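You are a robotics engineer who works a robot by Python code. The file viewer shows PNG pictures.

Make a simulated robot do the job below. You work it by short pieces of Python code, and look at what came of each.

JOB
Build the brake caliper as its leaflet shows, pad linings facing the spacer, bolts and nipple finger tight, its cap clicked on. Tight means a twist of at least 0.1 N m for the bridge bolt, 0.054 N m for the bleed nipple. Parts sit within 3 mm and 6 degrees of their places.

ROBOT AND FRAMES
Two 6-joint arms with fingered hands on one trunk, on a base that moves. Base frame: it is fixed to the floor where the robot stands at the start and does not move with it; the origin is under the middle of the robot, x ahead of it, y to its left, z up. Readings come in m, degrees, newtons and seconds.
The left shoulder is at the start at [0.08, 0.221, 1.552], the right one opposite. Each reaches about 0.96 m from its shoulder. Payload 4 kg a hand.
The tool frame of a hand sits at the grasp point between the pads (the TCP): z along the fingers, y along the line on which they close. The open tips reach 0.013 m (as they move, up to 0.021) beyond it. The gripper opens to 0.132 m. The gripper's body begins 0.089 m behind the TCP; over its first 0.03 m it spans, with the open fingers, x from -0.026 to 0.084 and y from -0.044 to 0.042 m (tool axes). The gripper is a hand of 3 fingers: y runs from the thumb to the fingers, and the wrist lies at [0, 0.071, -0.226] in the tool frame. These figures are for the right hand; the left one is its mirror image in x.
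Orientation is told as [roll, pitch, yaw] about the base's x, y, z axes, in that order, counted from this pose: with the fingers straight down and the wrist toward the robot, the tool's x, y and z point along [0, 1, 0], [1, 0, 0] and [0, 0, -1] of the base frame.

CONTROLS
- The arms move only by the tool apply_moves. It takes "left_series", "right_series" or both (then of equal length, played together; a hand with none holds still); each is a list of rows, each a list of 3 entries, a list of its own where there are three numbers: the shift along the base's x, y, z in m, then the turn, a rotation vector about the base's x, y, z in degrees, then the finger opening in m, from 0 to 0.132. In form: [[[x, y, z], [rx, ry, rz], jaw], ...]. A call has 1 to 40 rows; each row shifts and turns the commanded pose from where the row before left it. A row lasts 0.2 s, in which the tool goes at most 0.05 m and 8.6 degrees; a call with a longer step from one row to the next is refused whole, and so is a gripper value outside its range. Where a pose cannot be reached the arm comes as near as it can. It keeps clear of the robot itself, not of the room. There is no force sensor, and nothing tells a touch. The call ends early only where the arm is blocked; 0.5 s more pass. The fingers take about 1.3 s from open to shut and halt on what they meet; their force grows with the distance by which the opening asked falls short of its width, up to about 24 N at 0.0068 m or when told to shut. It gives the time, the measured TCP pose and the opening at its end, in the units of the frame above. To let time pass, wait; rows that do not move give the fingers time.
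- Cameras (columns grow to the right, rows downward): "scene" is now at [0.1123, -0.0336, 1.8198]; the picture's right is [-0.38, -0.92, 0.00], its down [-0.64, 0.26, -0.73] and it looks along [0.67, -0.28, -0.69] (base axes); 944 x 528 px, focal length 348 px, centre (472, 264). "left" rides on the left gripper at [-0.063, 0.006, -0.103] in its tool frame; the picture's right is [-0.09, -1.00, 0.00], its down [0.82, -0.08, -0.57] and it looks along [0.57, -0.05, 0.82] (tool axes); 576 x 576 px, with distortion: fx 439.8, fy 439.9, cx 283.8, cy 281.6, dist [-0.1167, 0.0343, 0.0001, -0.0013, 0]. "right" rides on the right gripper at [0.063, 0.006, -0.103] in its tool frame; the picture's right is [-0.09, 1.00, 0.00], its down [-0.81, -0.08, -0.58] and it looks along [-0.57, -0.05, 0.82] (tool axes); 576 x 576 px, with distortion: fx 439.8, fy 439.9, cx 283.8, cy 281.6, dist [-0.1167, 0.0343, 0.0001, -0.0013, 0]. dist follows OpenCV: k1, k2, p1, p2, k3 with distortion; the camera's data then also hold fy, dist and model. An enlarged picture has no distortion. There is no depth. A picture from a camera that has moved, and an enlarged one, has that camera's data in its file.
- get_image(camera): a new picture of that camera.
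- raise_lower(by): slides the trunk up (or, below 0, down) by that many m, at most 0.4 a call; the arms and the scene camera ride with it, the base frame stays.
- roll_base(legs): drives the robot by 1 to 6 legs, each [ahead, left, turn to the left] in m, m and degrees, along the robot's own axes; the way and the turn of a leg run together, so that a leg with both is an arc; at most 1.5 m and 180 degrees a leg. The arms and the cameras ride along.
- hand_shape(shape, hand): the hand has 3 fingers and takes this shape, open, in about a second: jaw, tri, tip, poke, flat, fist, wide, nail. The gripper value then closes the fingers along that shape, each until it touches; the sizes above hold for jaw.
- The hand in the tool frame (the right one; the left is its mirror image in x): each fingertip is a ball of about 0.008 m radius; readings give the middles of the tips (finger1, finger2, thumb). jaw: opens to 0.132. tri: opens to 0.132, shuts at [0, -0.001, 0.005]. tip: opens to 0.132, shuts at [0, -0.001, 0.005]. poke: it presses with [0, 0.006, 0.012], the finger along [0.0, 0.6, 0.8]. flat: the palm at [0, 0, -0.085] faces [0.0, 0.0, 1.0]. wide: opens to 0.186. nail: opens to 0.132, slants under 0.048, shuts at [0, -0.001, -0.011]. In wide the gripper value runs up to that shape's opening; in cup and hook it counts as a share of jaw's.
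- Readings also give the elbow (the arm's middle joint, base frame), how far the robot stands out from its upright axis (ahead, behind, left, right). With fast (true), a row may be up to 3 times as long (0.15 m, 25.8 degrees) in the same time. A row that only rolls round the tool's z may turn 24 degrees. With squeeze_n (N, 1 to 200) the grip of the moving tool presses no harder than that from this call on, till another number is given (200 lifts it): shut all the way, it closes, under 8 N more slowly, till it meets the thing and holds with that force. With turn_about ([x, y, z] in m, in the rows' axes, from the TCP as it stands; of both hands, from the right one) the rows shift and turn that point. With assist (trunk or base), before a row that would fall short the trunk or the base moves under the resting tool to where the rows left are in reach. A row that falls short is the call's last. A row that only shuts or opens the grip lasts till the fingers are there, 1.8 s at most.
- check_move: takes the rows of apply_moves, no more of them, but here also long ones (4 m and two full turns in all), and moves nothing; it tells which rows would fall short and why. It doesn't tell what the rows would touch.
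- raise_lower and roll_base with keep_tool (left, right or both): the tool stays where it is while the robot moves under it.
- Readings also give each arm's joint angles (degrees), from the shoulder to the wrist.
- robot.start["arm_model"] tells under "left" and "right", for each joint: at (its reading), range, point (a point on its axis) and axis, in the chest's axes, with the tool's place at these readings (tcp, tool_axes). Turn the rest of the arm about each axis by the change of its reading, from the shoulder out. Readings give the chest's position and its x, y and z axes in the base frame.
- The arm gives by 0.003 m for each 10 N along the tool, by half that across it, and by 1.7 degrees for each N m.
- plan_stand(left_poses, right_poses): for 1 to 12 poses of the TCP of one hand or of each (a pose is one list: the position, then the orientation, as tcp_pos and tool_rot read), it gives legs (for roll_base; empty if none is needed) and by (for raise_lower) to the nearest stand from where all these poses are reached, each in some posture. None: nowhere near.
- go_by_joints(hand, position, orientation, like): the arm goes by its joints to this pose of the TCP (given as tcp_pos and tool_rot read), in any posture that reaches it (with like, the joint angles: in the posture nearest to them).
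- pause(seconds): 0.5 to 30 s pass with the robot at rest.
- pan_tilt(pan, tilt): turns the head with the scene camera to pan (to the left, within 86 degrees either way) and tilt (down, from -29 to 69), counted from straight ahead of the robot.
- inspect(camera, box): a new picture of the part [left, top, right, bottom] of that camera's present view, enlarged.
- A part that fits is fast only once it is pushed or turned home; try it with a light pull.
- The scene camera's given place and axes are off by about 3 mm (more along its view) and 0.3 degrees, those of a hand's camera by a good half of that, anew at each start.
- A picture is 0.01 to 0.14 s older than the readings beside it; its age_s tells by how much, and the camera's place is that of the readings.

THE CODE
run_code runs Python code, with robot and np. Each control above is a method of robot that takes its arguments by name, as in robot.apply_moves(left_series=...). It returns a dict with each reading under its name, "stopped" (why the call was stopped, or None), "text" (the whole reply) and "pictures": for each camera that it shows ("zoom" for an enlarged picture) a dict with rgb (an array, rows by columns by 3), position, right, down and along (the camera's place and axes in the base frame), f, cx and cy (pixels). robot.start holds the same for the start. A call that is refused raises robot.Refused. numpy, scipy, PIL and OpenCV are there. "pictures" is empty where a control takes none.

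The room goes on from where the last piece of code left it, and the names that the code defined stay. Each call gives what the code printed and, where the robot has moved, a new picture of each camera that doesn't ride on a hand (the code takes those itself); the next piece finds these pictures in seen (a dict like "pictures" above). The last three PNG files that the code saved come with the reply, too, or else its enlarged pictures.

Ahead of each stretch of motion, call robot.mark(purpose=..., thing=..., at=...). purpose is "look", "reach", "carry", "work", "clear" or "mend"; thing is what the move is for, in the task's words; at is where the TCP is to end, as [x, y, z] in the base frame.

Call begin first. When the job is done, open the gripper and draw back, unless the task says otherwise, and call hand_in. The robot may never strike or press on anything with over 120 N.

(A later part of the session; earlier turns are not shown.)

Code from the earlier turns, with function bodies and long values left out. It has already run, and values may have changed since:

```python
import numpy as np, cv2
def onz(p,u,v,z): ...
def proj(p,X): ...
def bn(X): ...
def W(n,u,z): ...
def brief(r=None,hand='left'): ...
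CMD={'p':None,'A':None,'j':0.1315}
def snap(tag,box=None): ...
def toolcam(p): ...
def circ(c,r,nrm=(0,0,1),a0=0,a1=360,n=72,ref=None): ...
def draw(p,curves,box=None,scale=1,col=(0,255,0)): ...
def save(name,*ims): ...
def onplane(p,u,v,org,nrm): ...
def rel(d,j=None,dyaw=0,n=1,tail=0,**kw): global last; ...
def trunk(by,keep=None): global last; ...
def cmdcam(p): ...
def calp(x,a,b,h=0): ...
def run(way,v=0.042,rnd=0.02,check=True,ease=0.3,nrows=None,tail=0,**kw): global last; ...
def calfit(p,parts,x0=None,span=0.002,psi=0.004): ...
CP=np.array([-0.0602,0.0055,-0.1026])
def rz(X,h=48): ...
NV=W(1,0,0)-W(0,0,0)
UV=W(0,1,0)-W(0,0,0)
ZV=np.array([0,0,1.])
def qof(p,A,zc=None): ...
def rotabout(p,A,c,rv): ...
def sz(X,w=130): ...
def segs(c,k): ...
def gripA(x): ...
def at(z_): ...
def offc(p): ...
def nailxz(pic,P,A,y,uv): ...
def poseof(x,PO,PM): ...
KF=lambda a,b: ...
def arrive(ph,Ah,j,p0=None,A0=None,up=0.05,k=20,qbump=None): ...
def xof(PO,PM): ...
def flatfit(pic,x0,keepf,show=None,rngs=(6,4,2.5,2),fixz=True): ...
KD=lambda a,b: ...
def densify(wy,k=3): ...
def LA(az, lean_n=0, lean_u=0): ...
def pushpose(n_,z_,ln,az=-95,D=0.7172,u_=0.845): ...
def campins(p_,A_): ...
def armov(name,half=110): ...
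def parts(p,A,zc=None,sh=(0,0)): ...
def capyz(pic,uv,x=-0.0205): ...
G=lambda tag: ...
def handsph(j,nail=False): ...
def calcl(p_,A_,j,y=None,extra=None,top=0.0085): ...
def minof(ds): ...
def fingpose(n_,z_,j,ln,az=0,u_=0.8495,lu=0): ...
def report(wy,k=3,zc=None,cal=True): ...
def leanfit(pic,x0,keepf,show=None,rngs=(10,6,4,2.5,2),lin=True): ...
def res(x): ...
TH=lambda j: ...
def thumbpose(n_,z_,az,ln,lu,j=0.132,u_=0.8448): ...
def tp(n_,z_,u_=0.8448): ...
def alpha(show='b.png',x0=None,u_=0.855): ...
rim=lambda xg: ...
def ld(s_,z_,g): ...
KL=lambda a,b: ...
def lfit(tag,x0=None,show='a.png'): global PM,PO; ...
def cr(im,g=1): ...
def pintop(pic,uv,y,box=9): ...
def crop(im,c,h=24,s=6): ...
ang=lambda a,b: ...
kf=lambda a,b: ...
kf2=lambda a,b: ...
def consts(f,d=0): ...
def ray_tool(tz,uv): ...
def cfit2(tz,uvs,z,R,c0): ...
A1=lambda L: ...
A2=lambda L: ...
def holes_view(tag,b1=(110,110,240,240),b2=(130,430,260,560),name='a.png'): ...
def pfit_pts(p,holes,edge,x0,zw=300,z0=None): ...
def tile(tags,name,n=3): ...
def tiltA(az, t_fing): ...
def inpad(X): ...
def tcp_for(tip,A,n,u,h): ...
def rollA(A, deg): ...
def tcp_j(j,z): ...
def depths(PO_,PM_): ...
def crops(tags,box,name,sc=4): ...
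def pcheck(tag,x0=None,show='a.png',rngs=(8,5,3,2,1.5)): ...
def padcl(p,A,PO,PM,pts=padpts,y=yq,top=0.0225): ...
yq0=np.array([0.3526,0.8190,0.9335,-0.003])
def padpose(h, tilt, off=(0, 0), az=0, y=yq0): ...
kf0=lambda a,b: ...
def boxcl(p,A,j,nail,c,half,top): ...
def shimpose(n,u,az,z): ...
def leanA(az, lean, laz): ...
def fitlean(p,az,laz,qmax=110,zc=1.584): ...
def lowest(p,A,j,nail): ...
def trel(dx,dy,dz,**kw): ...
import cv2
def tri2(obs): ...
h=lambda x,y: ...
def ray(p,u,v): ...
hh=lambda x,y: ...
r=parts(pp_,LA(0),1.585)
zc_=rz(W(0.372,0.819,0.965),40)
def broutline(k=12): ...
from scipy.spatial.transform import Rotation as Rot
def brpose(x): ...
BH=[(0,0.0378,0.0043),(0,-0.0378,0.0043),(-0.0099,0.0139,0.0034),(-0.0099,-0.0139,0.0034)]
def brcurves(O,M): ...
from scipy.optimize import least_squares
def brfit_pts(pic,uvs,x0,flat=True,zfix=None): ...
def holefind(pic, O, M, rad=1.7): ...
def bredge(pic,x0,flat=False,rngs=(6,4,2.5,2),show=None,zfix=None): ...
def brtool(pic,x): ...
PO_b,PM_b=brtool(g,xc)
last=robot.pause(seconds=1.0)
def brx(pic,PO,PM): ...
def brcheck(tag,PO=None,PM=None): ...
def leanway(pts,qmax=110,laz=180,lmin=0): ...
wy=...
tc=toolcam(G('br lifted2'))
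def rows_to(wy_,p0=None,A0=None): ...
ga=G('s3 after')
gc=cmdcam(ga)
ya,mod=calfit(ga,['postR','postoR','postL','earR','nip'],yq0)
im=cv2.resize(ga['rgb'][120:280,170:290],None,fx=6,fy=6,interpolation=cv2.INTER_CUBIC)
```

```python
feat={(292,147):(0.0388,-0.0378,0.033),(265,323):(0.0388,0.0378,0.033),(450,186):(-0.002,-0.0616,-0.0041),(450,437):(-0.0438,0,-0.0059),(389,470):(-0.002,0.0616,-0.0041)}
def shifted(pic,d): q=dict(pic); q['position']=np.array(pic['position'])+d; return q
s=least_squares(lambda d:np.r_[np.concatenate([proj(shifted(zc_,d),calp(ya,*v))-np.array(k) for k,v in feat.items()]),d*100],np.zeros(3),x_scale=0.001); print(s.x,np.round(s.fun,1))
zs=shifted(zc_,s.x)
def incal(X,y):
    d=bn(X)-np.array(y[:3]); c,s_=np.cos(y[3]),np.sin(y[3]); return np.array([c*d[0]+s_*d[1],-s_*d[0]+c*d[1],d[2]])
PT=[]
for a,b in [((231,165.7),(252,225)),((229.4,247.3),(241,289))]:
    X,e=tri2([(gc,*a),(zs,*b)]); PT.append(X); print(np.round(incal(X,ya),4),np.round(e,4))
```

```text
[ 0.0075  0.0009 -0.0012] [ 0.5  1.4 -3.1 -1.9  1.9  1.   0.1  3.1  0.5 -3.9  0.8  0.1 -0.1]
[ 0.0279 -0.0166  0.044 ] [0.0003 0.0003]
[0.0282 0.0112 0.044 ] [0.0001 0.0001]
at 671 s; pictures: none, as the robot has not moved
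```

```python
xl,PO_l,PM_l=brcheck('br lifted2')
POc=CP+1.02*(PO_l-CP); print(CP,POc)
def brtarget(PO,PM,off,h,y=ya,level=True):
    # tool pose so that bridge top centre O is at caliper (0.0388+off0,off1,h)
    Mt=np.column_stack([NV,UV,ZV])@Rot.from_rotvec([0,0,y[3]]).as_matrix()
    A=Mt@PM.T
    return calp(y,0.0388+off[0],off[1],h)-A@PO,A
ph,Ah=brtarget(POc,PM_b,(-0.0009,-0.0027),0.044+0.012+0.0095); print(bn(ph),np.degrees(Rot.from_matrix(Ah@LA(0).T).as_rotvec()))
wy=leanway([(0.316,0.378,0.932,-14,0,9),(0.332,0.42,0.945,-38,0,10),(0.35,0.5,0.96,-55,0,4),(0.358,0.62,0.985,-56,0),(0.362,0.70,1.002,-52,0)],qmax=110)
wy+=[(W(0.365,0.755,1.002),LA(-40),0),(W(0.367,0.796,1.0),LA(-14),0),(ph,Ah,0)]
print(robot.check_move(left_series=rows_to(densify([(CMD['p'],CMD['A'],0)]+wy,3)[1:]))['text'][:200])
report([(CMD['p'],CMD['A'],0.06)]+[(p,A,0.06) for p,A,_ in wy],k=3,zc=1.584)
```

```text
br lifted2 x [0.3336 0.3629 0.9214] [-3.59 -1.56 -5.12] PO [ 0.0032  0.0252 -0.0017] rot vs ref(tool) [-0.33 -1.53  0.11] 144 0.29
[-0.0602  0.0055 -0.1026] [0.0045 0.0256 0.0003]
[0.3671 0.8097 0.9992] [-0.422  -0.0438  2.8374]
(0.316, 0.378, 0.932, -14) lean 17.0 wrist [0.316 0.361 1.168]
(0.332, 0.42, 0.945, -38) lean 18.0 wrist [0.315 0.376 1.177]
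(0.35, 0.5, 0.96, -55) lean 9.0 wrist [0.355 0.442 1.19 ]
(0.358, 0.62, 0.985, -56) lean 0.0 wrist [0.398 0.561 1.211]
(0.362, 0.7, 1.002, -52) lean 0.0 wrist [0.406 0.644 1.228]
every row is in reach
left fingertips at the last pose, as now bent (base frame): [[1.219, -0.042, 0.995], [1.235, -0.024, 0.995], [1.167, 0.014, 0.996]]
q6 [110, 110, 110, 111, 110, 109, 110, 110, 109, 110, 110, 109, 110, 110, 109, 109, 108, 108, 108, 108, 108, 110, 112, 112, 112, 112, 112]
D [671, 671, 671, 656, 641, 626, 623, 620, 615, 616, 618, 622, 623, 627, 634, 634, 636, 638, 646, 654, 663, 675, 686, 697, 702, 707, 711]
fore [201, 201, 201, 203, 204, 206, 204, 201, 199, 186, 173, 161, 138, 117, 98, 85, 74, 64, 59, 55, 55, 59, 67, 79, 86, 93, 100]
{'house': 0.0555, 'stack': 0.048, 'pins': 0.0214, 'posts': 0.023, 'boss': 0.0634, 'ears': 0.0632, 'base': 0.0849, 'rib': 0.103, 'board': 0.0786, 'wall': 0.0278}
at 671 s; pictures: scene
```

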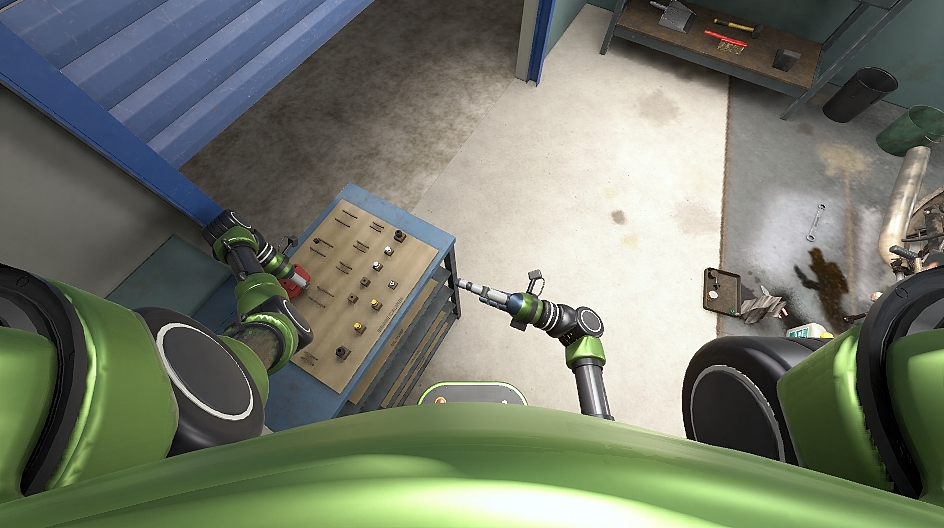

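```python
pr=r['pictures']['right'] if isinstance(r,dict) and 'pictures' in r else None
print(bn(pr['position']))
for u_ in [0.30,0.31,0.32]:
    print('cap centre',u_,bn(onplane(pr,117,92,W(0,u_,0),UV)),'cap edges',bn(onplane(pr,117,79,W(0,u_,0),UV)),bn(onplane(pr,95,92,W(0,u_,0),UV)))
rn=robot.get_image(camera='right')['pictures']['right']
wr=np.array(last['left_tcp_pos'])+G('br lifted2')['A']@np.array([0,0.071,-0.226]); print(bn(wr))
z2=rz(wr,75)
sc=robot.get_image(camera='scene')['pictures']['scene']
z3=sz(W(0.44,0.38,0.9),130)
save('a.png',z2['rgb']); save('b.png',z3['rgb'])
print(proj(z2,wr))
```

```text
[-0.2743  0.1226  1.1431]
cap centre 0.3 [0.2821 0.3    1.16  ] cap edges [0.3344 0.3    1.1619] [0.2735 0.3    1.1842]
cap centre 0.31 [0.3135 0.31   1.161 ] cap edges [0.3687 0.31   1.1629] [0.3044 0.31   1.1865]
cap centre 0.32 [0.3449 0.32   1.1619] cap edges [0.403 0.32  1.164] [0.3353 0.32   1.1888]
[0.3592 0.3607 1.1489]
[301.6905 301.717 ]
at 671 s; pictures: a.png, b.png
```

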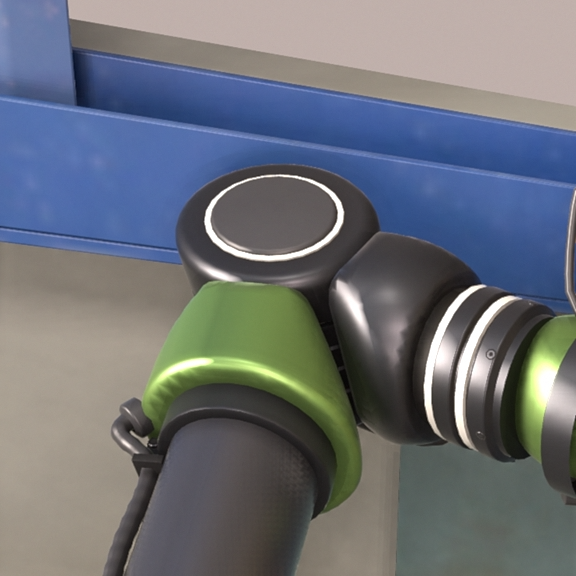

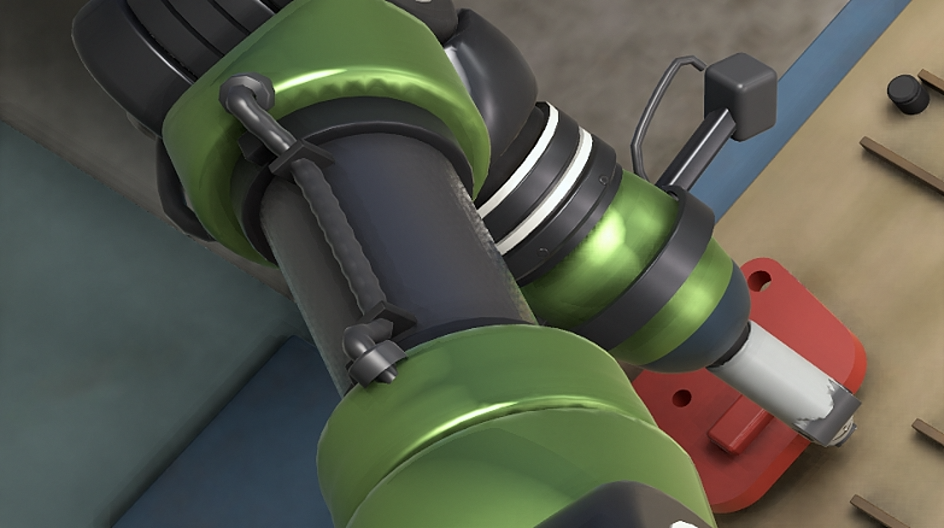

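```python
def brcheck(tag,PO,PM,verbose=True):
    pic=G(tag); q=cmdcam(pic); q['tcp']=pic['cmd']; q['A']=pic['cmdA']
    x,no,rm=bredge(q,brx(q,PO,PM)); po,pm=brtool(q,x)
    if verbose: print(tag,'x',np.round(x[:3],4),np.round(np.degrees(x[3:]),2),'PO',np.round(po,4),'rot vs given(tool)',np.round(np.degrees(Rot.from_matrix(pm@PM.T).as_rotvec()),2),no,round(rm,2))
    return x,po,pm
_,po0,pm0=brcheck('br closed',np.array([0.006,0.025,-0.002]),PM_b)
_,po1,pm1=brcheck('br lifted2',po0,pm0)
RB=PM_b@pm0.T   # tilt bias of the free fit
PMc=RB@pm1; POc=CP+1.02*(po1-CP); print(POc)
ph,Ah=brtarget(POc,PMc,(-0.0009,-0.0027),0.044+0.012+0.008)
Oh=ph+Ah@POc
Ah=Rot.from_rotvec(-np.radians(0.5)*UV).as_matrix()@Ah; ph=Oh-Ah@POc
print(bn(ph),np.degrees(np.column_stack([NV,UV,ZV]).T@Rot.from_matrix(Ah@LA(0).T).as_rotvec()),'wrist',bn(ph+Ah@np.array([0,0.071,-0.226])))
wy=wy[:5]+[(W(0.365,0.755,1.001),LA(-40),0),(W(0.367,0.794,0.999),LA(-14),0),(ph,Ah,0)]
ck=robot.check_move(left_series=rows_to(densify([(CMD['p'],CMD['A'],0)]+wy,3)[1:]))['text'][:200]; print(ck)
if ck.startswith('every'):
    run(wy,v=0.024,tail=2)
    print(last['chest position'])
    snap('br cal hov'); zc_=rz(W(0.375,0.819,0.975),40)
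    save('a.png',G('br cal hov')['rgb'],zc_['rgb'])
```

```text
br closed x [0.3338 0.3641 0.9033] [-3.61 -0.62 -0.31] PO [ 0.0056  0.0258 -0.0019] rot vs given(tool) [-0.61 -0.92  0.5 ] 144 0.33
br lifted2 x [0.335  0.3664 0.9197] [-3.6  -1.65 -5.24] PO [ 0.0054  0.0252 -0.0015] rot vs given(tool) [ 0.06 -1.03 -0.08] 144 0.3
[0.0068 0.0256 0.0006]
[0.3672 0.8075 0.9976] [ 0.7217 -0.8362  2.7519] wrist [0.4349 0.8079 1.2246]
every row is in reach
left fingertips at the last pose, as now bent (base frame): [[1.217, -0.043, 0.994], [1.233, -0.025, 0.994], [1.165, 0.013, 0.995]]
t 675.3 stopped None | tcp [0.3678 0.8073 0.9976] rot [0.4, -0.9, -38.2] open 0.0587 tips [[-0.0123, 0.038, 0.0045], [0.0123, 0.0387, 0.0045], [0.0007, -0.0378, 0.0033]] q [86.2, 43.7, 0.0, 33.6, -16.4, -112.8, -25.1] chest z 1.5833 {}
   err mm (n,u,z) [ 0.5 -0.2  0. ] rows 23
[0.4527, 0.218, 1.5833]
at 675 s; pictures: scene, a.png
```

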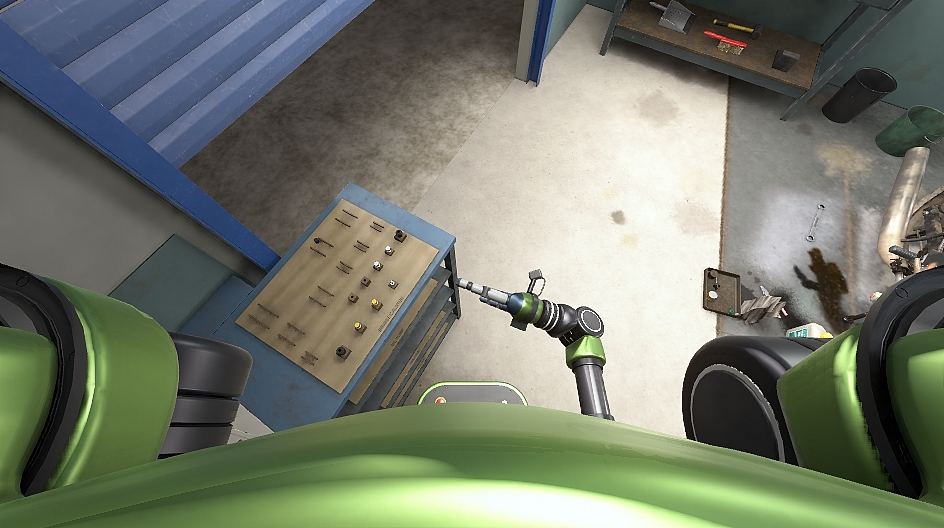

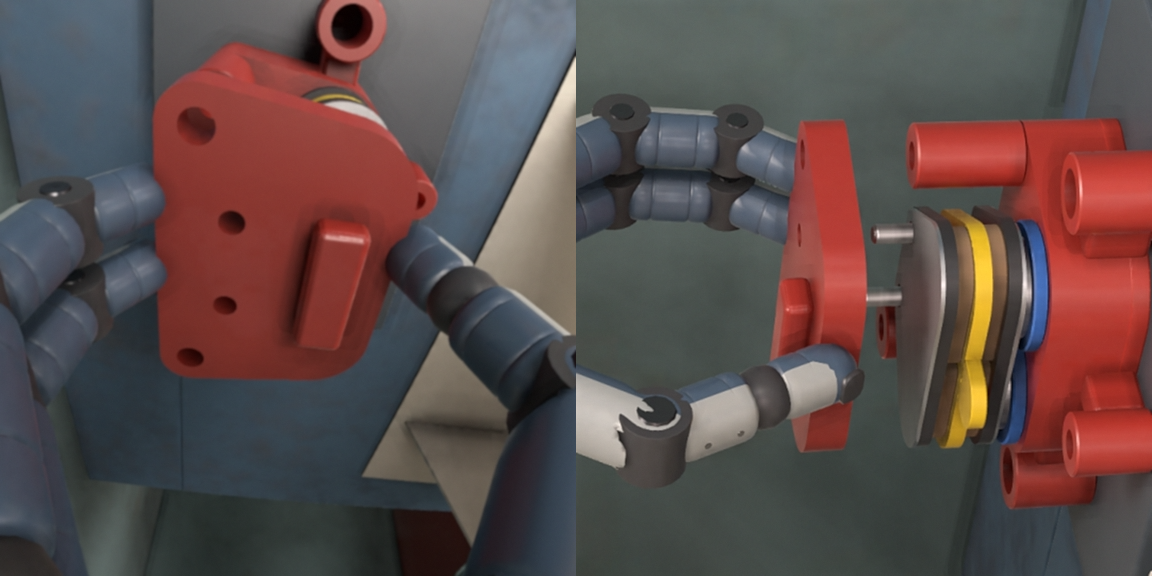

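```python
xh,po2,pm2=brcheck('br cal hov',po1,pm1)
gh=G('br cal hov'); qh=cmdcam(gh)
zz=rz(W(0.385,0.805,0.975),20)
save('a.png',zz['rgb'])
yh,mod=calfit(gh,['earR'],ya); print(yh)
print('earR pred px',proj(qh,calp(ya,-0.002,-0.0616,-0.0041)),'nip',proj(qh,calp(ya,-0.0438,0,-0.0059)))
im=draw(qh,[circ(calp(ya,-0.002,-0.0616,-0.0041),0.0072),circ(calp(ya,-0.0438,0,-0.0059),0.0043),circ(calp(ya,0.0388,-0.0378,0.033),0.0095),circ(calp(ya,0.0388,-0.0378,0.033),0.0042)],box=(140,0,460,240),scale=3); save('b.png',im)
```

```text
br cal hov x [0.3921 0.8145 0.9994] [-0.51 -1.45 -1.18] PO [ 0.0059  0.0252 -0.0014] rot vs given(tool) [-0.   -0.56 -0.28] 141 0.36
  fit med px 0.03, inliers 45/45
[ 0.3541  0.8177  0.9318 -0.004 ]
earR pred px [350.5263  28.2127] nip [414.3491 202.4542]
at 675 s; pictures: a.png, b.png
```

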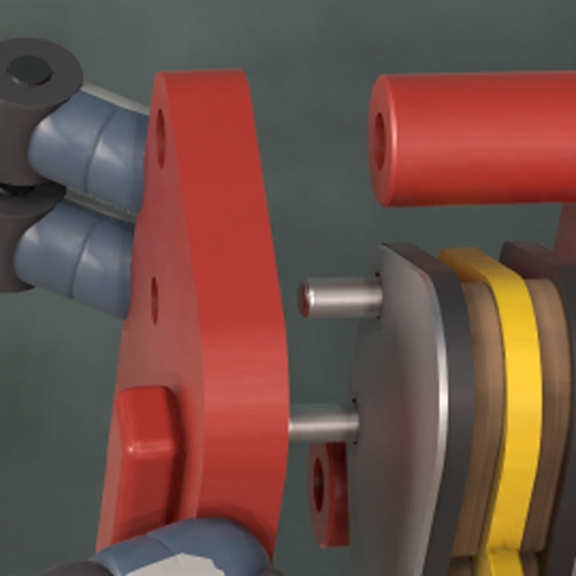

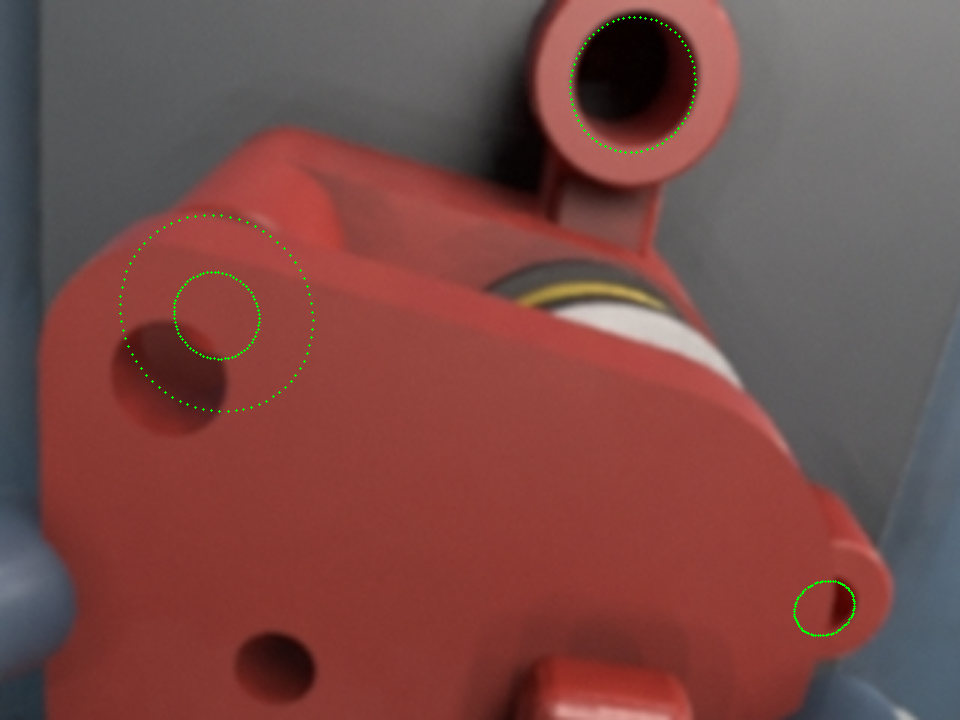

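```python
f2={(379,141):calp(ya,0.0388,-0.0378,0.033),(318,484):calp(ya,0.0388,0.0378,0.033),(303,299):PT[0]}
s=least_squares(lambda d:np.r_[np.concatenate([proj(shifted(zz,d),X)-np.array(k) for k,X in f2.items()]),d*100],np.zeros(3),x_scale=0.001); print(s.x,np.round(s.fun,1))
zs=shifted(zz,s.x)
# hand camera registered by the right ear
O_,M_=brpose(xh)
huv=[proj(qh,O_+M_@np.array([a,b,0])) for a,b,_ in BH]; print(np.round(huv,1))
e_uv=proj(qh,calp(yh,-0.002,-0.0616,-0.0041)); Xe=onz(qh,*e_uv,0.9335-0.0041); dsh=calp(ya,-0.002,-0.0616,-0.0041)-Xe; print('reg',np.round([dsh@NV,dsh@UV],4))
qs=shifted(qh,dsh)
for k,b in [(1,(160,138)),(3,(154,299))]:
    X,e=tri2([(qs,*huv[k]),(zs,*b)]); print(np.round(incal(X,ya),4),np.round(e,4))
print('pins',[np.round(incal(p,ya),4) for p in PT])
im=draw(zs,brcurves(CMD['p']+CMD['A']@POc+dsh,CMD['A']@PMc)+[c-0.012*ZV for c in brcurves(CMD['p']+CMD['A']@POc+dsh,CMD['A']@PMc)],scale=2); save('a.png',im)
```

```text
[-0.0008 -0.0009  0.002 ] [ 1.3  1.9  1.7  0.9 -2.9 -2.8 -0.1 -0.1  0.2]
[[189.8 357.2]
 [195.6 125.9]
 [224.4 305.1]
 [231.3 222.9]]
reg [0.0002 0.0007]
[ 0.0378 -0.0406  0.0662] [0.0002 0.0002]
[ 0.0279 -0.0168  0.0658] [0.0002 0.0002]
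pins [array([ 0.0279, -0.0166,  0.044 ]), array([0.0282, 0.0112, 0.044 ])]
at 675 s; pictures: a.png
```

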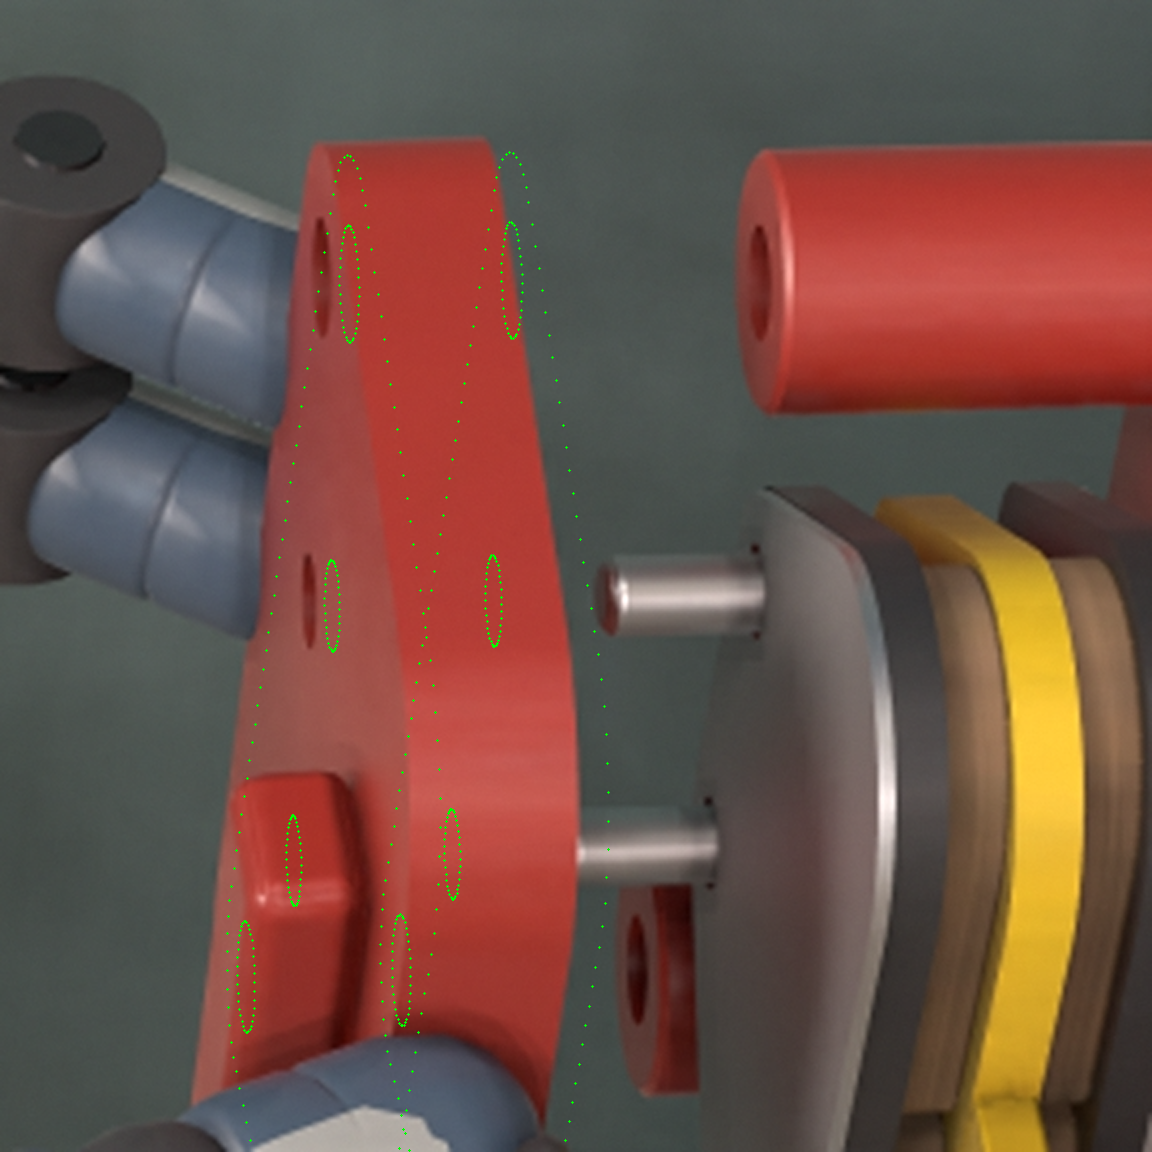

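```python
robot.mark(purpose='carry',thing='bridge',at=[float(v) for v in W(0.368,0.8102,0.977)])
trunk(-0.014,'right')
snap('br th1'); x1_,po3,pm3=brcheck('br th1',po2,pm2)
zz=rz(W(0.385,0.805,0.975),20)
save('a.png',G('br th1')['rgb'],zz['rgb'])
```

```text
t 676.2 stopped None | tcp [0.3672 0.8077 0.9837] rot [0.6, -1.1, -38.3] open 0.0561 tips [[-0.0125, 0.0371, 0.0051], [0.0124, 0.038, 0.0047], [-0.0006, -0.0346, 0.0025]] q [86.2, 43.8, 0.0, 33.2, -16.4, -112.3, -25.0] chest z 1.5726 {}
   err mm [0.  0.3 0.1] [-0.823, 0.017]
br th1 x [0.3923 0.8146 0.9866] [-0.42  5.22 -1.25] PO [ 0.0059  0.0255 -0.0026] rot vs given(tool) [-0.39  6.66 -0.06] 144 0.34
at 676 s; pictures: scene, a.png
```

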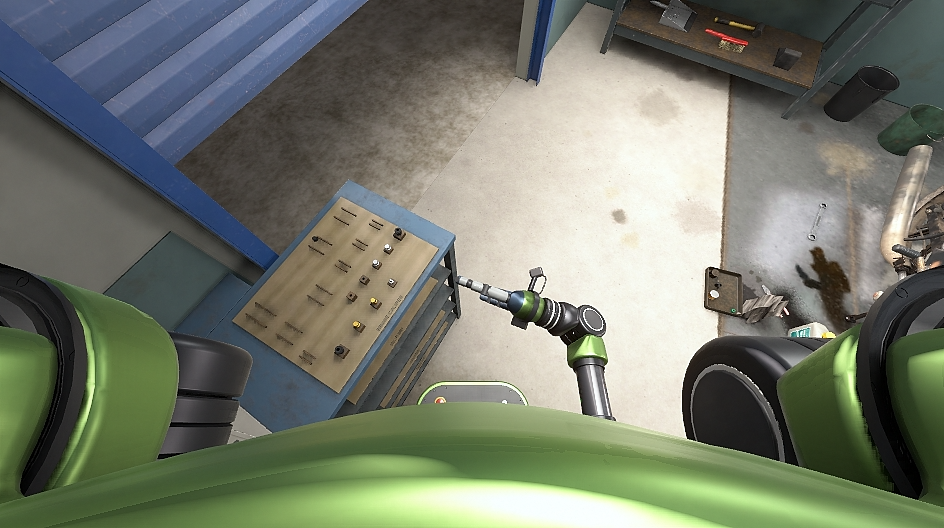

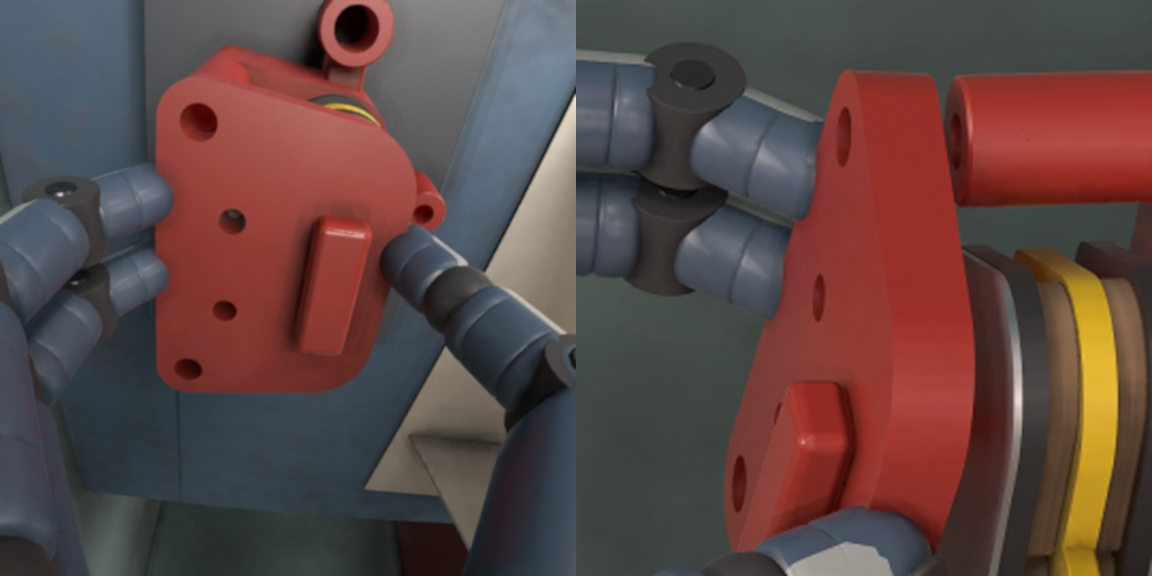

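```python
snap('br th1 z',(185,195,285,335)); 
gz=G('br th1 z')
im=np.clip(gz['rgb'].astype(float)*1.8,0,255).astype(np.uint8)
zz2=rz(W(0.372,0.832,0.975),22)
save('a.png',im,zz2['rgb'])
```

```text
at 676 s; pictures: a.png
```

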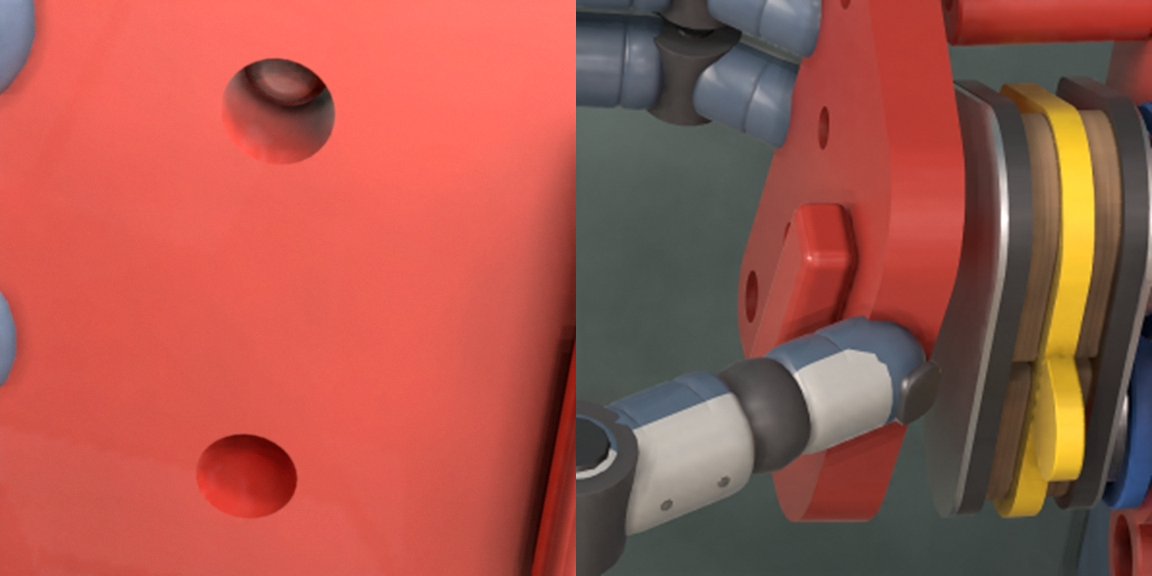

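```python
g1=G('br th1'); q1=cmdcam(g1)
y1,_=calfit(g1,['earR','nip'],ya); print(y1)
Xe=onz(q1,*proj(q1,calp(y1,-0.002,-0.0616,-0.0041)),0.9335-0.0041); d1=calp(ya,-0.002,-0.0616,-0.0041)-Xe
Xn=onz(q1,*proj(q1,calp(y1,-0.0438,0,-0.0059)),0.9335-0.0059); d2=calp(ya,-0.0438,0,-0.0059)-Xn; print([np.round([d@NV,d@UV],4) for d in (d1,d2)])
qs=shifted(q1,(d1+d2)/2)
s=least_squares(lambda d:np.r_[proj(shifted(zz,d),calp(ya,0.0388,-0.0378,0.033))-np.array([380,141]),d*100],np.zeros(3),x_scale=0.001); zs=shifted(zz,s.x)
O_,M_=brpose(x1_); huv=[proj(q1,O_+M_@np.array([a,b,0])) for a,b,_ in BH]
for k,b in [(1,(268,136)),(3,(243,297)),(0,(163,484))]:
    X,e=tri2([(qs,*huv[k]),(zs,*b)]); print(k,np.round(incal(X,ya),4),np.round(e,4))
qz=shifted(cmdcam(gz),(d1+d2)/2)
print('hole top',np.round(incal(onz(qz,279,110,0.9335+0.052),ya),4),'left hole',np.round(incal(onz(qz,247,476,0.9335+0.0545),ya),4))
for hh_ in [0.042,0.043,0.044,0.045]: print(hh_,np.round(incal(onz(qz,283,81,0.9335+hh_),ya),4))
im=cv2.resize(gz['rgb'][40:180,210:350],None,fx=5,fy=5,interpolation=cv2.INTER_CUBIC); im2=cv2.resize(gz['rgb'][405:545,180:320],None,fx=5,fy=5,interpolation=cv2.INTER_CUBIC)
save('a.png',np.clip(im*2.0,0,255).astype(np.uint8),np.clip(im2*2.0,0,255).astype(np.uint8))
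```

```text
fit med px 0.02, inliers 67/71
[ 0.3549  0.8178  0.932  -0.0067]
[array([-0.0003,  0.0006]), array([-0.0008,  0.0011])]
1 [ 0.0371 -0.0407  0.0503] [0.0003 0.0003]
3 [ 0.0272 -0.0171  0.0527] [0.0001 0.0001]
0 [0.0368 0.0338 0.0579] [0.0003 0.0003]
hole top [ 0.027  -0.0168  0.052 ] left hole [0.0271 0.0111 0.0545]
0.042 [ 0.0277 -0.0136  0.042 ]
0.043 [ 0.0276 -0.0141  0.043 ]
0.044 [ 0.0275 -0.0146  0.044 ]
0.045 [ 0.0275 -0.0152  0.045 ]
at 676 s; pictures: a.png
```

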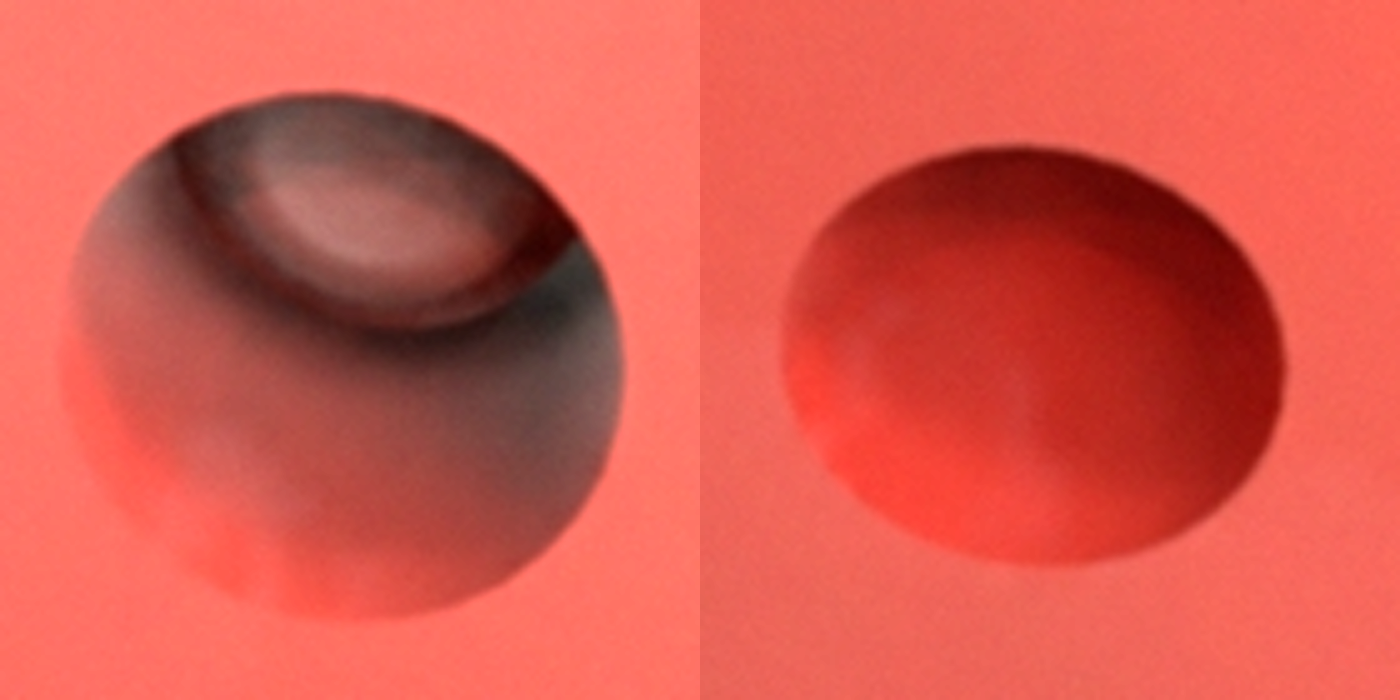

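```python
piv=calp(ya,0.0275,-0.016,0.043)
p0,A0=CMD['p'].copy(),CMD['A'].copy()
pu=p0+0.001*ZV
pn,An=rotabout(pu,A0,piv,[0,0,-1.3]) if False else (None,None)
Rz=Rot.from_rotvec([0,0,np.radians(-1.3)]).as_matrix()
pn=piv+Rz@(pu-piv)+0.0007*NV-0.0003*UV; An=Rz@A0
robot.mark(purpose='mend',thing='bridge',at=[float(v) for v in pn])
rows=rows_to([(pu,A0,0),(pn,An,0),(pn,An,0)])
last=robot.apply_moves(left_series=rows); CMD['p'],CMD['A']=pn,An; brief()
def brmeasure(tag,po,pm):
    x,po_,pm_=brcheck(tag,po,pm); g=G(tag); q=cmdcam(g)
    y1,_=calfit(g,['earR','nip'],ya)
    ds=[calp(ya,*v)-onz(q,*proj(q,calp(y1,*v)),0.9335+v[2]) for v in [(-0.002,-0.0616,-0.0041),(-0.0438,0,-0.0059)]]
    d=np.mean(ds,0); O,M=brpose(x); O=O+d
    for k in range(4):
        a,b,_=BH[k]; print('  hole',k,'top',np.round(incal(O+M@np.array([a,b,0]),ya),4),'bottom',np.round(incal(O+M@np.array([a,b,-0.012]),ya),4))
    return x,po_,pm_
brmeasure('br cal hov',po2,pm2); brmeasure('br th1',po3,pm3)
snap('br th2'); x2_,po4,pm4=brmeasure('br th2',po3,pm3)
```

```text
t 677.0 stopped None | tcp [0.3682 0.8065 0.9855] rot [0.7, -1.0, -39.1] open 0.0561 tips [[-0.0117, 0.0357, 0.0052], [0.0121, 0.0376, 0.0049], [-0.0006, -0.0346, 0.0025]] q [86.0, 43.5, 0.0, 33.8, -16.9, -112.4, -25.9] chest z 1.5726 {}
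br cal hov x [0.3921 0.8145 0.9994] [-0.51 -1.48 -1.29] PO [ 0.0059  0.0252 -0.0014] rot vs given(tool) [-0.11 -0.03 -0.  ] 141 0.36
  fit med px 0.02, inliers 57/71
  hole 0 top [0.0378 0.0349 0.065 ] bottom [0.0381 0.0346 0.053 ]
  hole 1 top [ 0.0375 -0.0407  0.0669] bottom [ 0.0377 -0.041   0.0549]
  hole 2 top [0.0278 0.0111 0.0653] bottom [0.0281 0.0108 0.0533]
  hole 3 top [ 0.0277 -0.0167  0.0661] bottom [ 0.0279 -0.017   0.0541]
br th1 x [0.3923 0.8146 0.9867] [-0.44  5.2  -1.36] PO [ 0.0059  0.0254 -0.0026] rot vs given(tool) [-0.1  -0.02  0.02] 144 0.34
  fit med px 0.02, inliers 67/71
  hole 0 top [0.0372 0.0349 0.0566] bottom [0.0375 0.036  0.0447]
  hole 1 top [ 0.0371 -0.0403  0.0498] bottom [ 0.0373 -0.0393  0.0378]
  hole 2 top [0.0273 0.0112 0.0542] bottom [0.0275 0.0123 0.0423]
  hole 3 top [ 0.0272 -0.0165  0.0517] bottom [ 0.0275 -0.0154  0.0397]
br th2 x [0.3926 0.8143 0.9878] [-1.35  4.76 -1.59] PO [ 0.0062  0.0248 -0.0028] rot vs given(tool) [-0.23 -0.44 -0.36] 144 0.33
  fit med px 0.18, inliers 71/71
  hole 0 top [0.0387 0.0337 0.0575] bottom [0.039  0.0347 0.0455]
  hole 1 top [ 0.0373 -0.0417  0.0511] bottom [ 0.0377 -0.0407  0.0392]
  hole 2 top [0.0284 0.0101 0.0552] bottom [0.0287 0.011  0.0433]
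  hole 3 top [ 0.0279 -0.0176  0.0529] bottom [ 0.0282 -0.0166  0.0409]
at 677 s; pictures: scene
```

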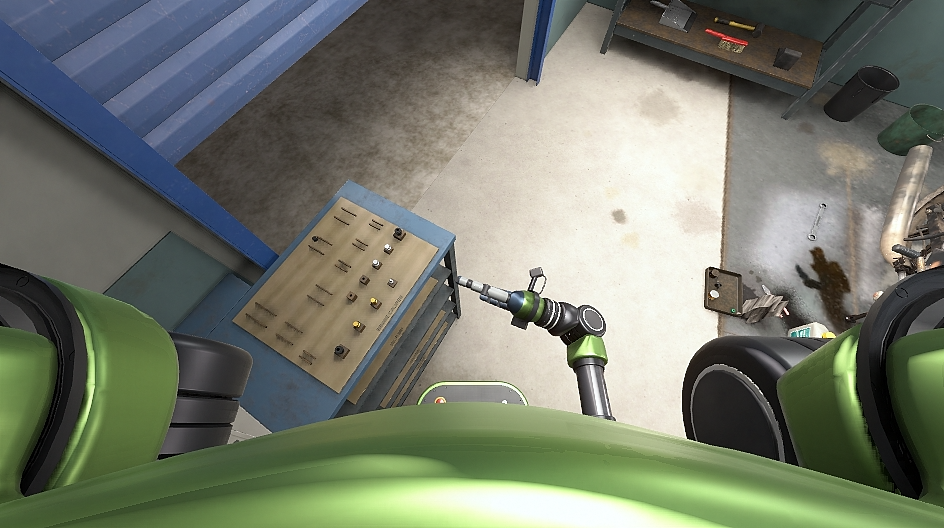

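```python
print(robot.check_move(left_series=[[[0,0,-0.0035],[0,0,0],0.0]])['text'][:60])
robot.mark(purpose='carry',thing='bridge',at=[float(v) for v in W(0.368,0.8102,0.977)])
rel([0,0,-0.0035],n=2,tail=1)
snap('br th3'); x3_,po5,pm5=brmeasure('br th3',po4,pm4)
snap('br th3 z',(185,195,285,335))
zz=rz(W(0.38,0.81,0.975),22)
save('a.png',np.clip(G('br th3 z')['rgb']*1.6,0,255).astype(np.uint8),zz['rgb'])
```

```text
every row is in reach
left fingertips at the last pose, as n
t 677.9 stopped None | tcp [0.3671 0.8073 0.9813] rot [0.5, -0.9, -39.2] open 0.0542 tips [[-0.0128, 0.0353, 0.0053], [0.0114, 0.0364, 0.0052], [0.0001, -0.034, 0.0034]] q [86.1, 43.8, 0.0, 32.4, -16.8, -111.5, -25.7] chest z 1.5722 {}
   err mm [-1.  -0.2  0.2]
br th3 x [0.3923 0.8146 0.9836] [-0.93  1.65 -1.27] PO [ 0.0065  0.0245 -0.0021] rot vs given(tool) [ 0.38 -3.11 -0.43] 139 0.38
  fit med px 0.02, inliers 65/71
  hole 0 top [0.0379 0.0341 0.0512] bottom [0.0381 0.0344 0.0392]
  hole 1 top [ 0.037  -0.0415  0.049 ] bottom [ 0.0373 -0.0412  0.037 ]
  hole 2 top [0.0277 0.0103 0.0503] bottom [0.028  0.0106 0.0383]
  hole 3 top [ 0.0274 -0.0175  0.0495] bottom [ 0.0276 -0.0172  0.0375]
at 678 s; pictures: scene, a.png
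```

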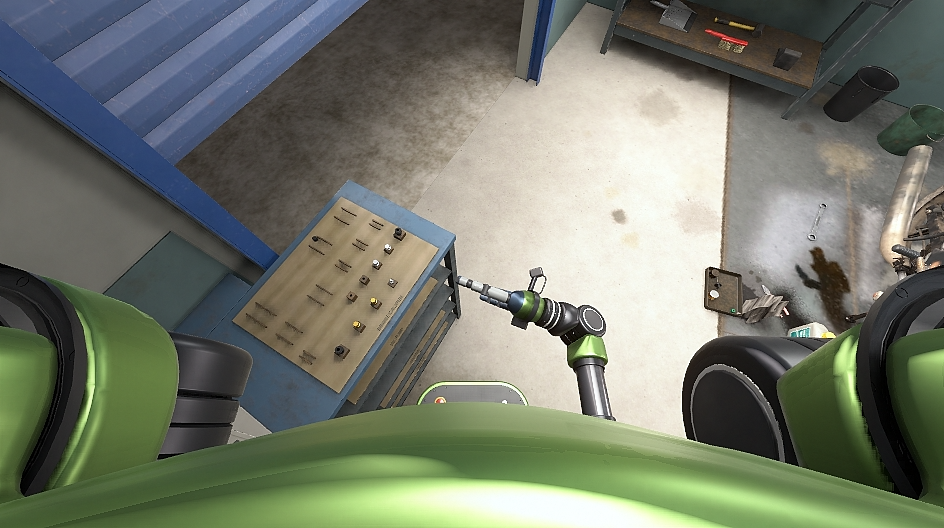

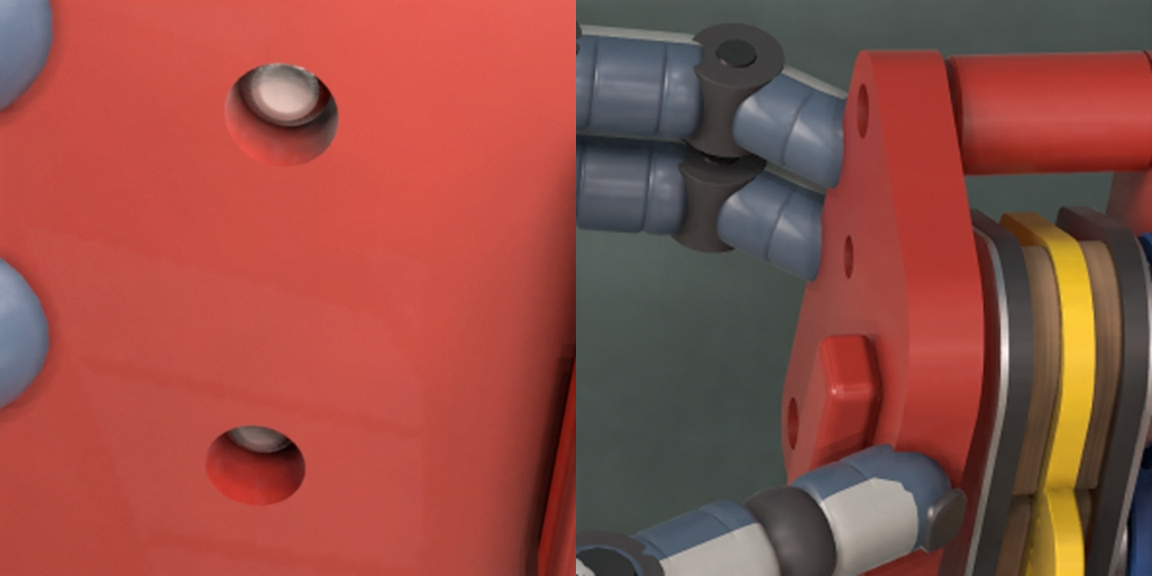

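```python
piv=calp(ya,0.0375,-0.0037,0.043)
p0,A0=CMD['p'].copy(),CMD['A'].copy()
Rz=Rot.from_rotvec([0,0,np.radians(0.6)]).as_matrix()
pn=piv+Rz@(p0-piv)+0.0011*NV+0.0036*UV; An=Rz@A0
print(robot.check_move(left_series=rows_to([(pn,An,0)]))['text'][:60])
rows=rows_to([((p0+pn)/2,An,0),(pn,An,0),(pn,An,0)])
last=robot.apply_moves(left_series=rows,squeeze_n=14); CMD['p'],CMD['A']=pn,An; brief()
trunk(-0.003,'right')
snap('br th4'); x4_,po6,pm6=brmeasure('br th4',po5,pm5)
snap('br th4 z',(150,85,250,185))
zz=rz(W(0.38,0.81,0.975),22)
save('a.png',np.clip(G('br th4 z')['rgb']*1.6,0,255).astype(np.uint8),zz['rgb'])
```

```text
every row is in reach
left fingertips at the last pose, as n
t 678.9 stopped None | tcp [0.369  0.8109 0.9808] rot [0.5, -0.9, -38.7] open 0.0542 tips [[-0.0128, 0.0353, 0.0053], [0.0114, 0.0364, 0.0052], [0.0003, -0.037, 0.0039]] q [86.3, 45.7, 0.0, 29.0, -16.5, -110.1, -25.0] chest z 1.5722 {}
t 679.5 stopped None | tcp [0.3684 0.8108 0.9788] rot [0.5, -1.0, -38.7] open 0.0542 tips [[-0.0128, 0.0353, 0.0053], [0.0114, 0.0364, 0.0052], [0.0003, -0.037, 0.0039]] q [86.4, 45.3, 0.0, 29.7, -16.6, -110.4, -25.2] chest z 1.5688 {}
   err mm [-0.8 -0.   0.7] [-0.82, 0.02]
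br th4 x [0.3928 0.818  0.98  ] [-0.42  1.19 -1.34] PO [ 0.0063  0.0238 -0.0015] rot vs given(tool) [-0.07 -0.48  0.09] 126 0.41
  fit med px 0.24, inliers 57/71
  hole 0 top [0.0381 0.038  0.0473] bottom [0.0384 0.0383 0.0353]
  hole 1 top [ 0.0379 -0.0376  0.0458] bottom [ 0.0382 -0.0373  0.0338]
  hole 2 top [0.0281 0.0142 0.0466] bottom [0.0284 0.0144 0.0346]
  hole 3 top [ 0.0281 -0.0136  0.046 ] bottom [ 0.0283 -0.0134  0.034 ]
at 680 s; pictures: scene, a.png
```

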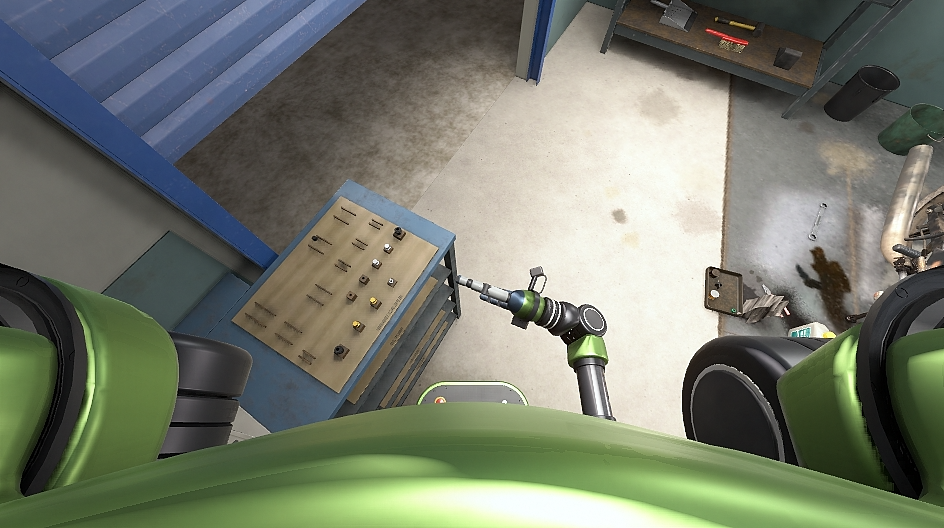

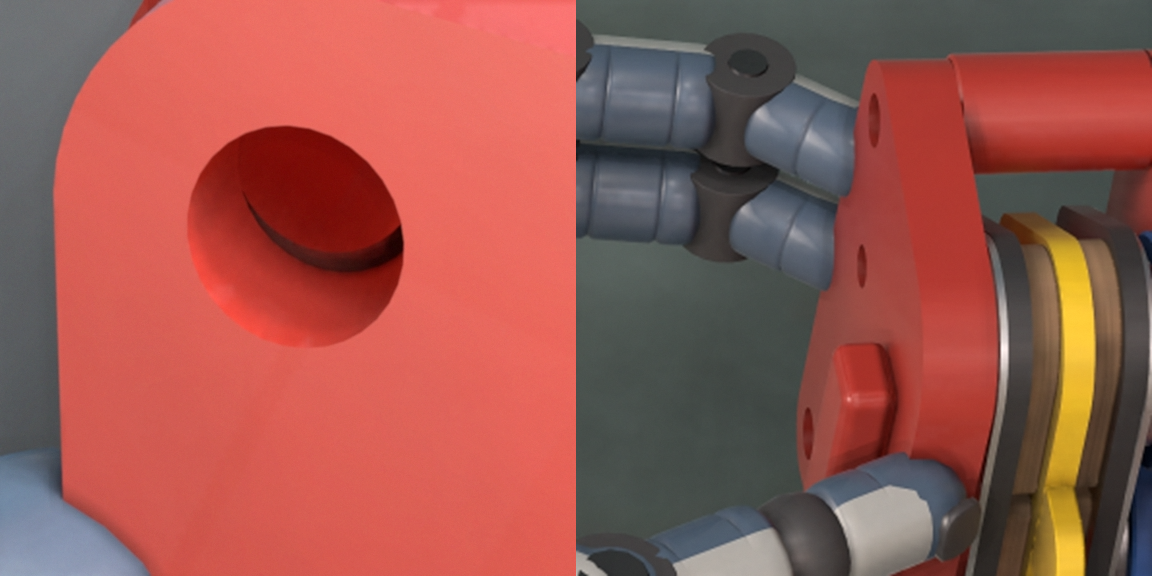

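```python
p0,A0=CMD['p'].copy(),CMD['A'].copy()
pn=p0+0.0007*NV-0.0002*UV
last=robot.apply_moves(left_series=rows_to([(pn,A0,0),(pn,A0,0)]),squeeze_n=6); CMD['p']=pn; brief()
trunk(-0.0015,'right')
snap('br th5'); x5_,po7,pm7=brmeasure('br th5',po6,pm6)
snap('br th5 z',(150,85,250,185))
zz=rz(W(0.38,0.81,0.975),22)
save('a.png',np.clip(G('br th5 z')['rgb']*1.6,0,255).astype(np.uint8),zz['rgb'])
```

```text
t 680.4 stopped None | tcp [0.3691 0.8105 0.9798] rot [0.5, -0.9, -38.7] open 0.0548 tips [[-0.0128, 0.0353, 0.0053], [0.0114, 0.0364, 0.0052], [0.0003, -0.037, 0.0039]] q [86.3, 45.6, 0.0, 29.1, -16.5, -110.2, -25.0] chest z 1.5689 {}
t 681.0 stopped None | tcp [0.3695 0.8107 0.9781] rot [0.5, -0.9, -38.7] open 0.0553 tips [[-0.0128, 0.0353, 0.0053], [0.0114, 0.0364, 0.0052], [0.0003, -0.037, 0.0039]] q [86.3, 45.8, 0.0, 29.1, -16.5, -110.3, -25.0] chest z 1.5657 {}
   err mm [-0.5  0.   1.5] [-0.819, 0.021]
br th5 x [0.393  0.8177 0.9784] [-0.52 -0.79 -1.76] PO [ 0.0062  0.0233 -0.0014] rot vs given(tool) [-0.35 -1.99  0.09] 128 0.5
  fit med px 0.22, inliers 56/71
  hole 0 top [0.0388 0.0379 0.0444] bottom [0.0392 0.0378 0.0324]
  hole 1 top [ 0.0384 -0.0377  0.0454] bottom [ 0.0388 -0.0378  0.0334]
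  hole 2 top [0.0288 0.0141 0.0444] bottom [0.0291 0.0139 0.0324]
  hole 3 top [ 0.0287 -0.0137  0.0448] bottom [ 0.029  -0.0139  0.0328]
at 681 s; pictures: scene, a.png
```

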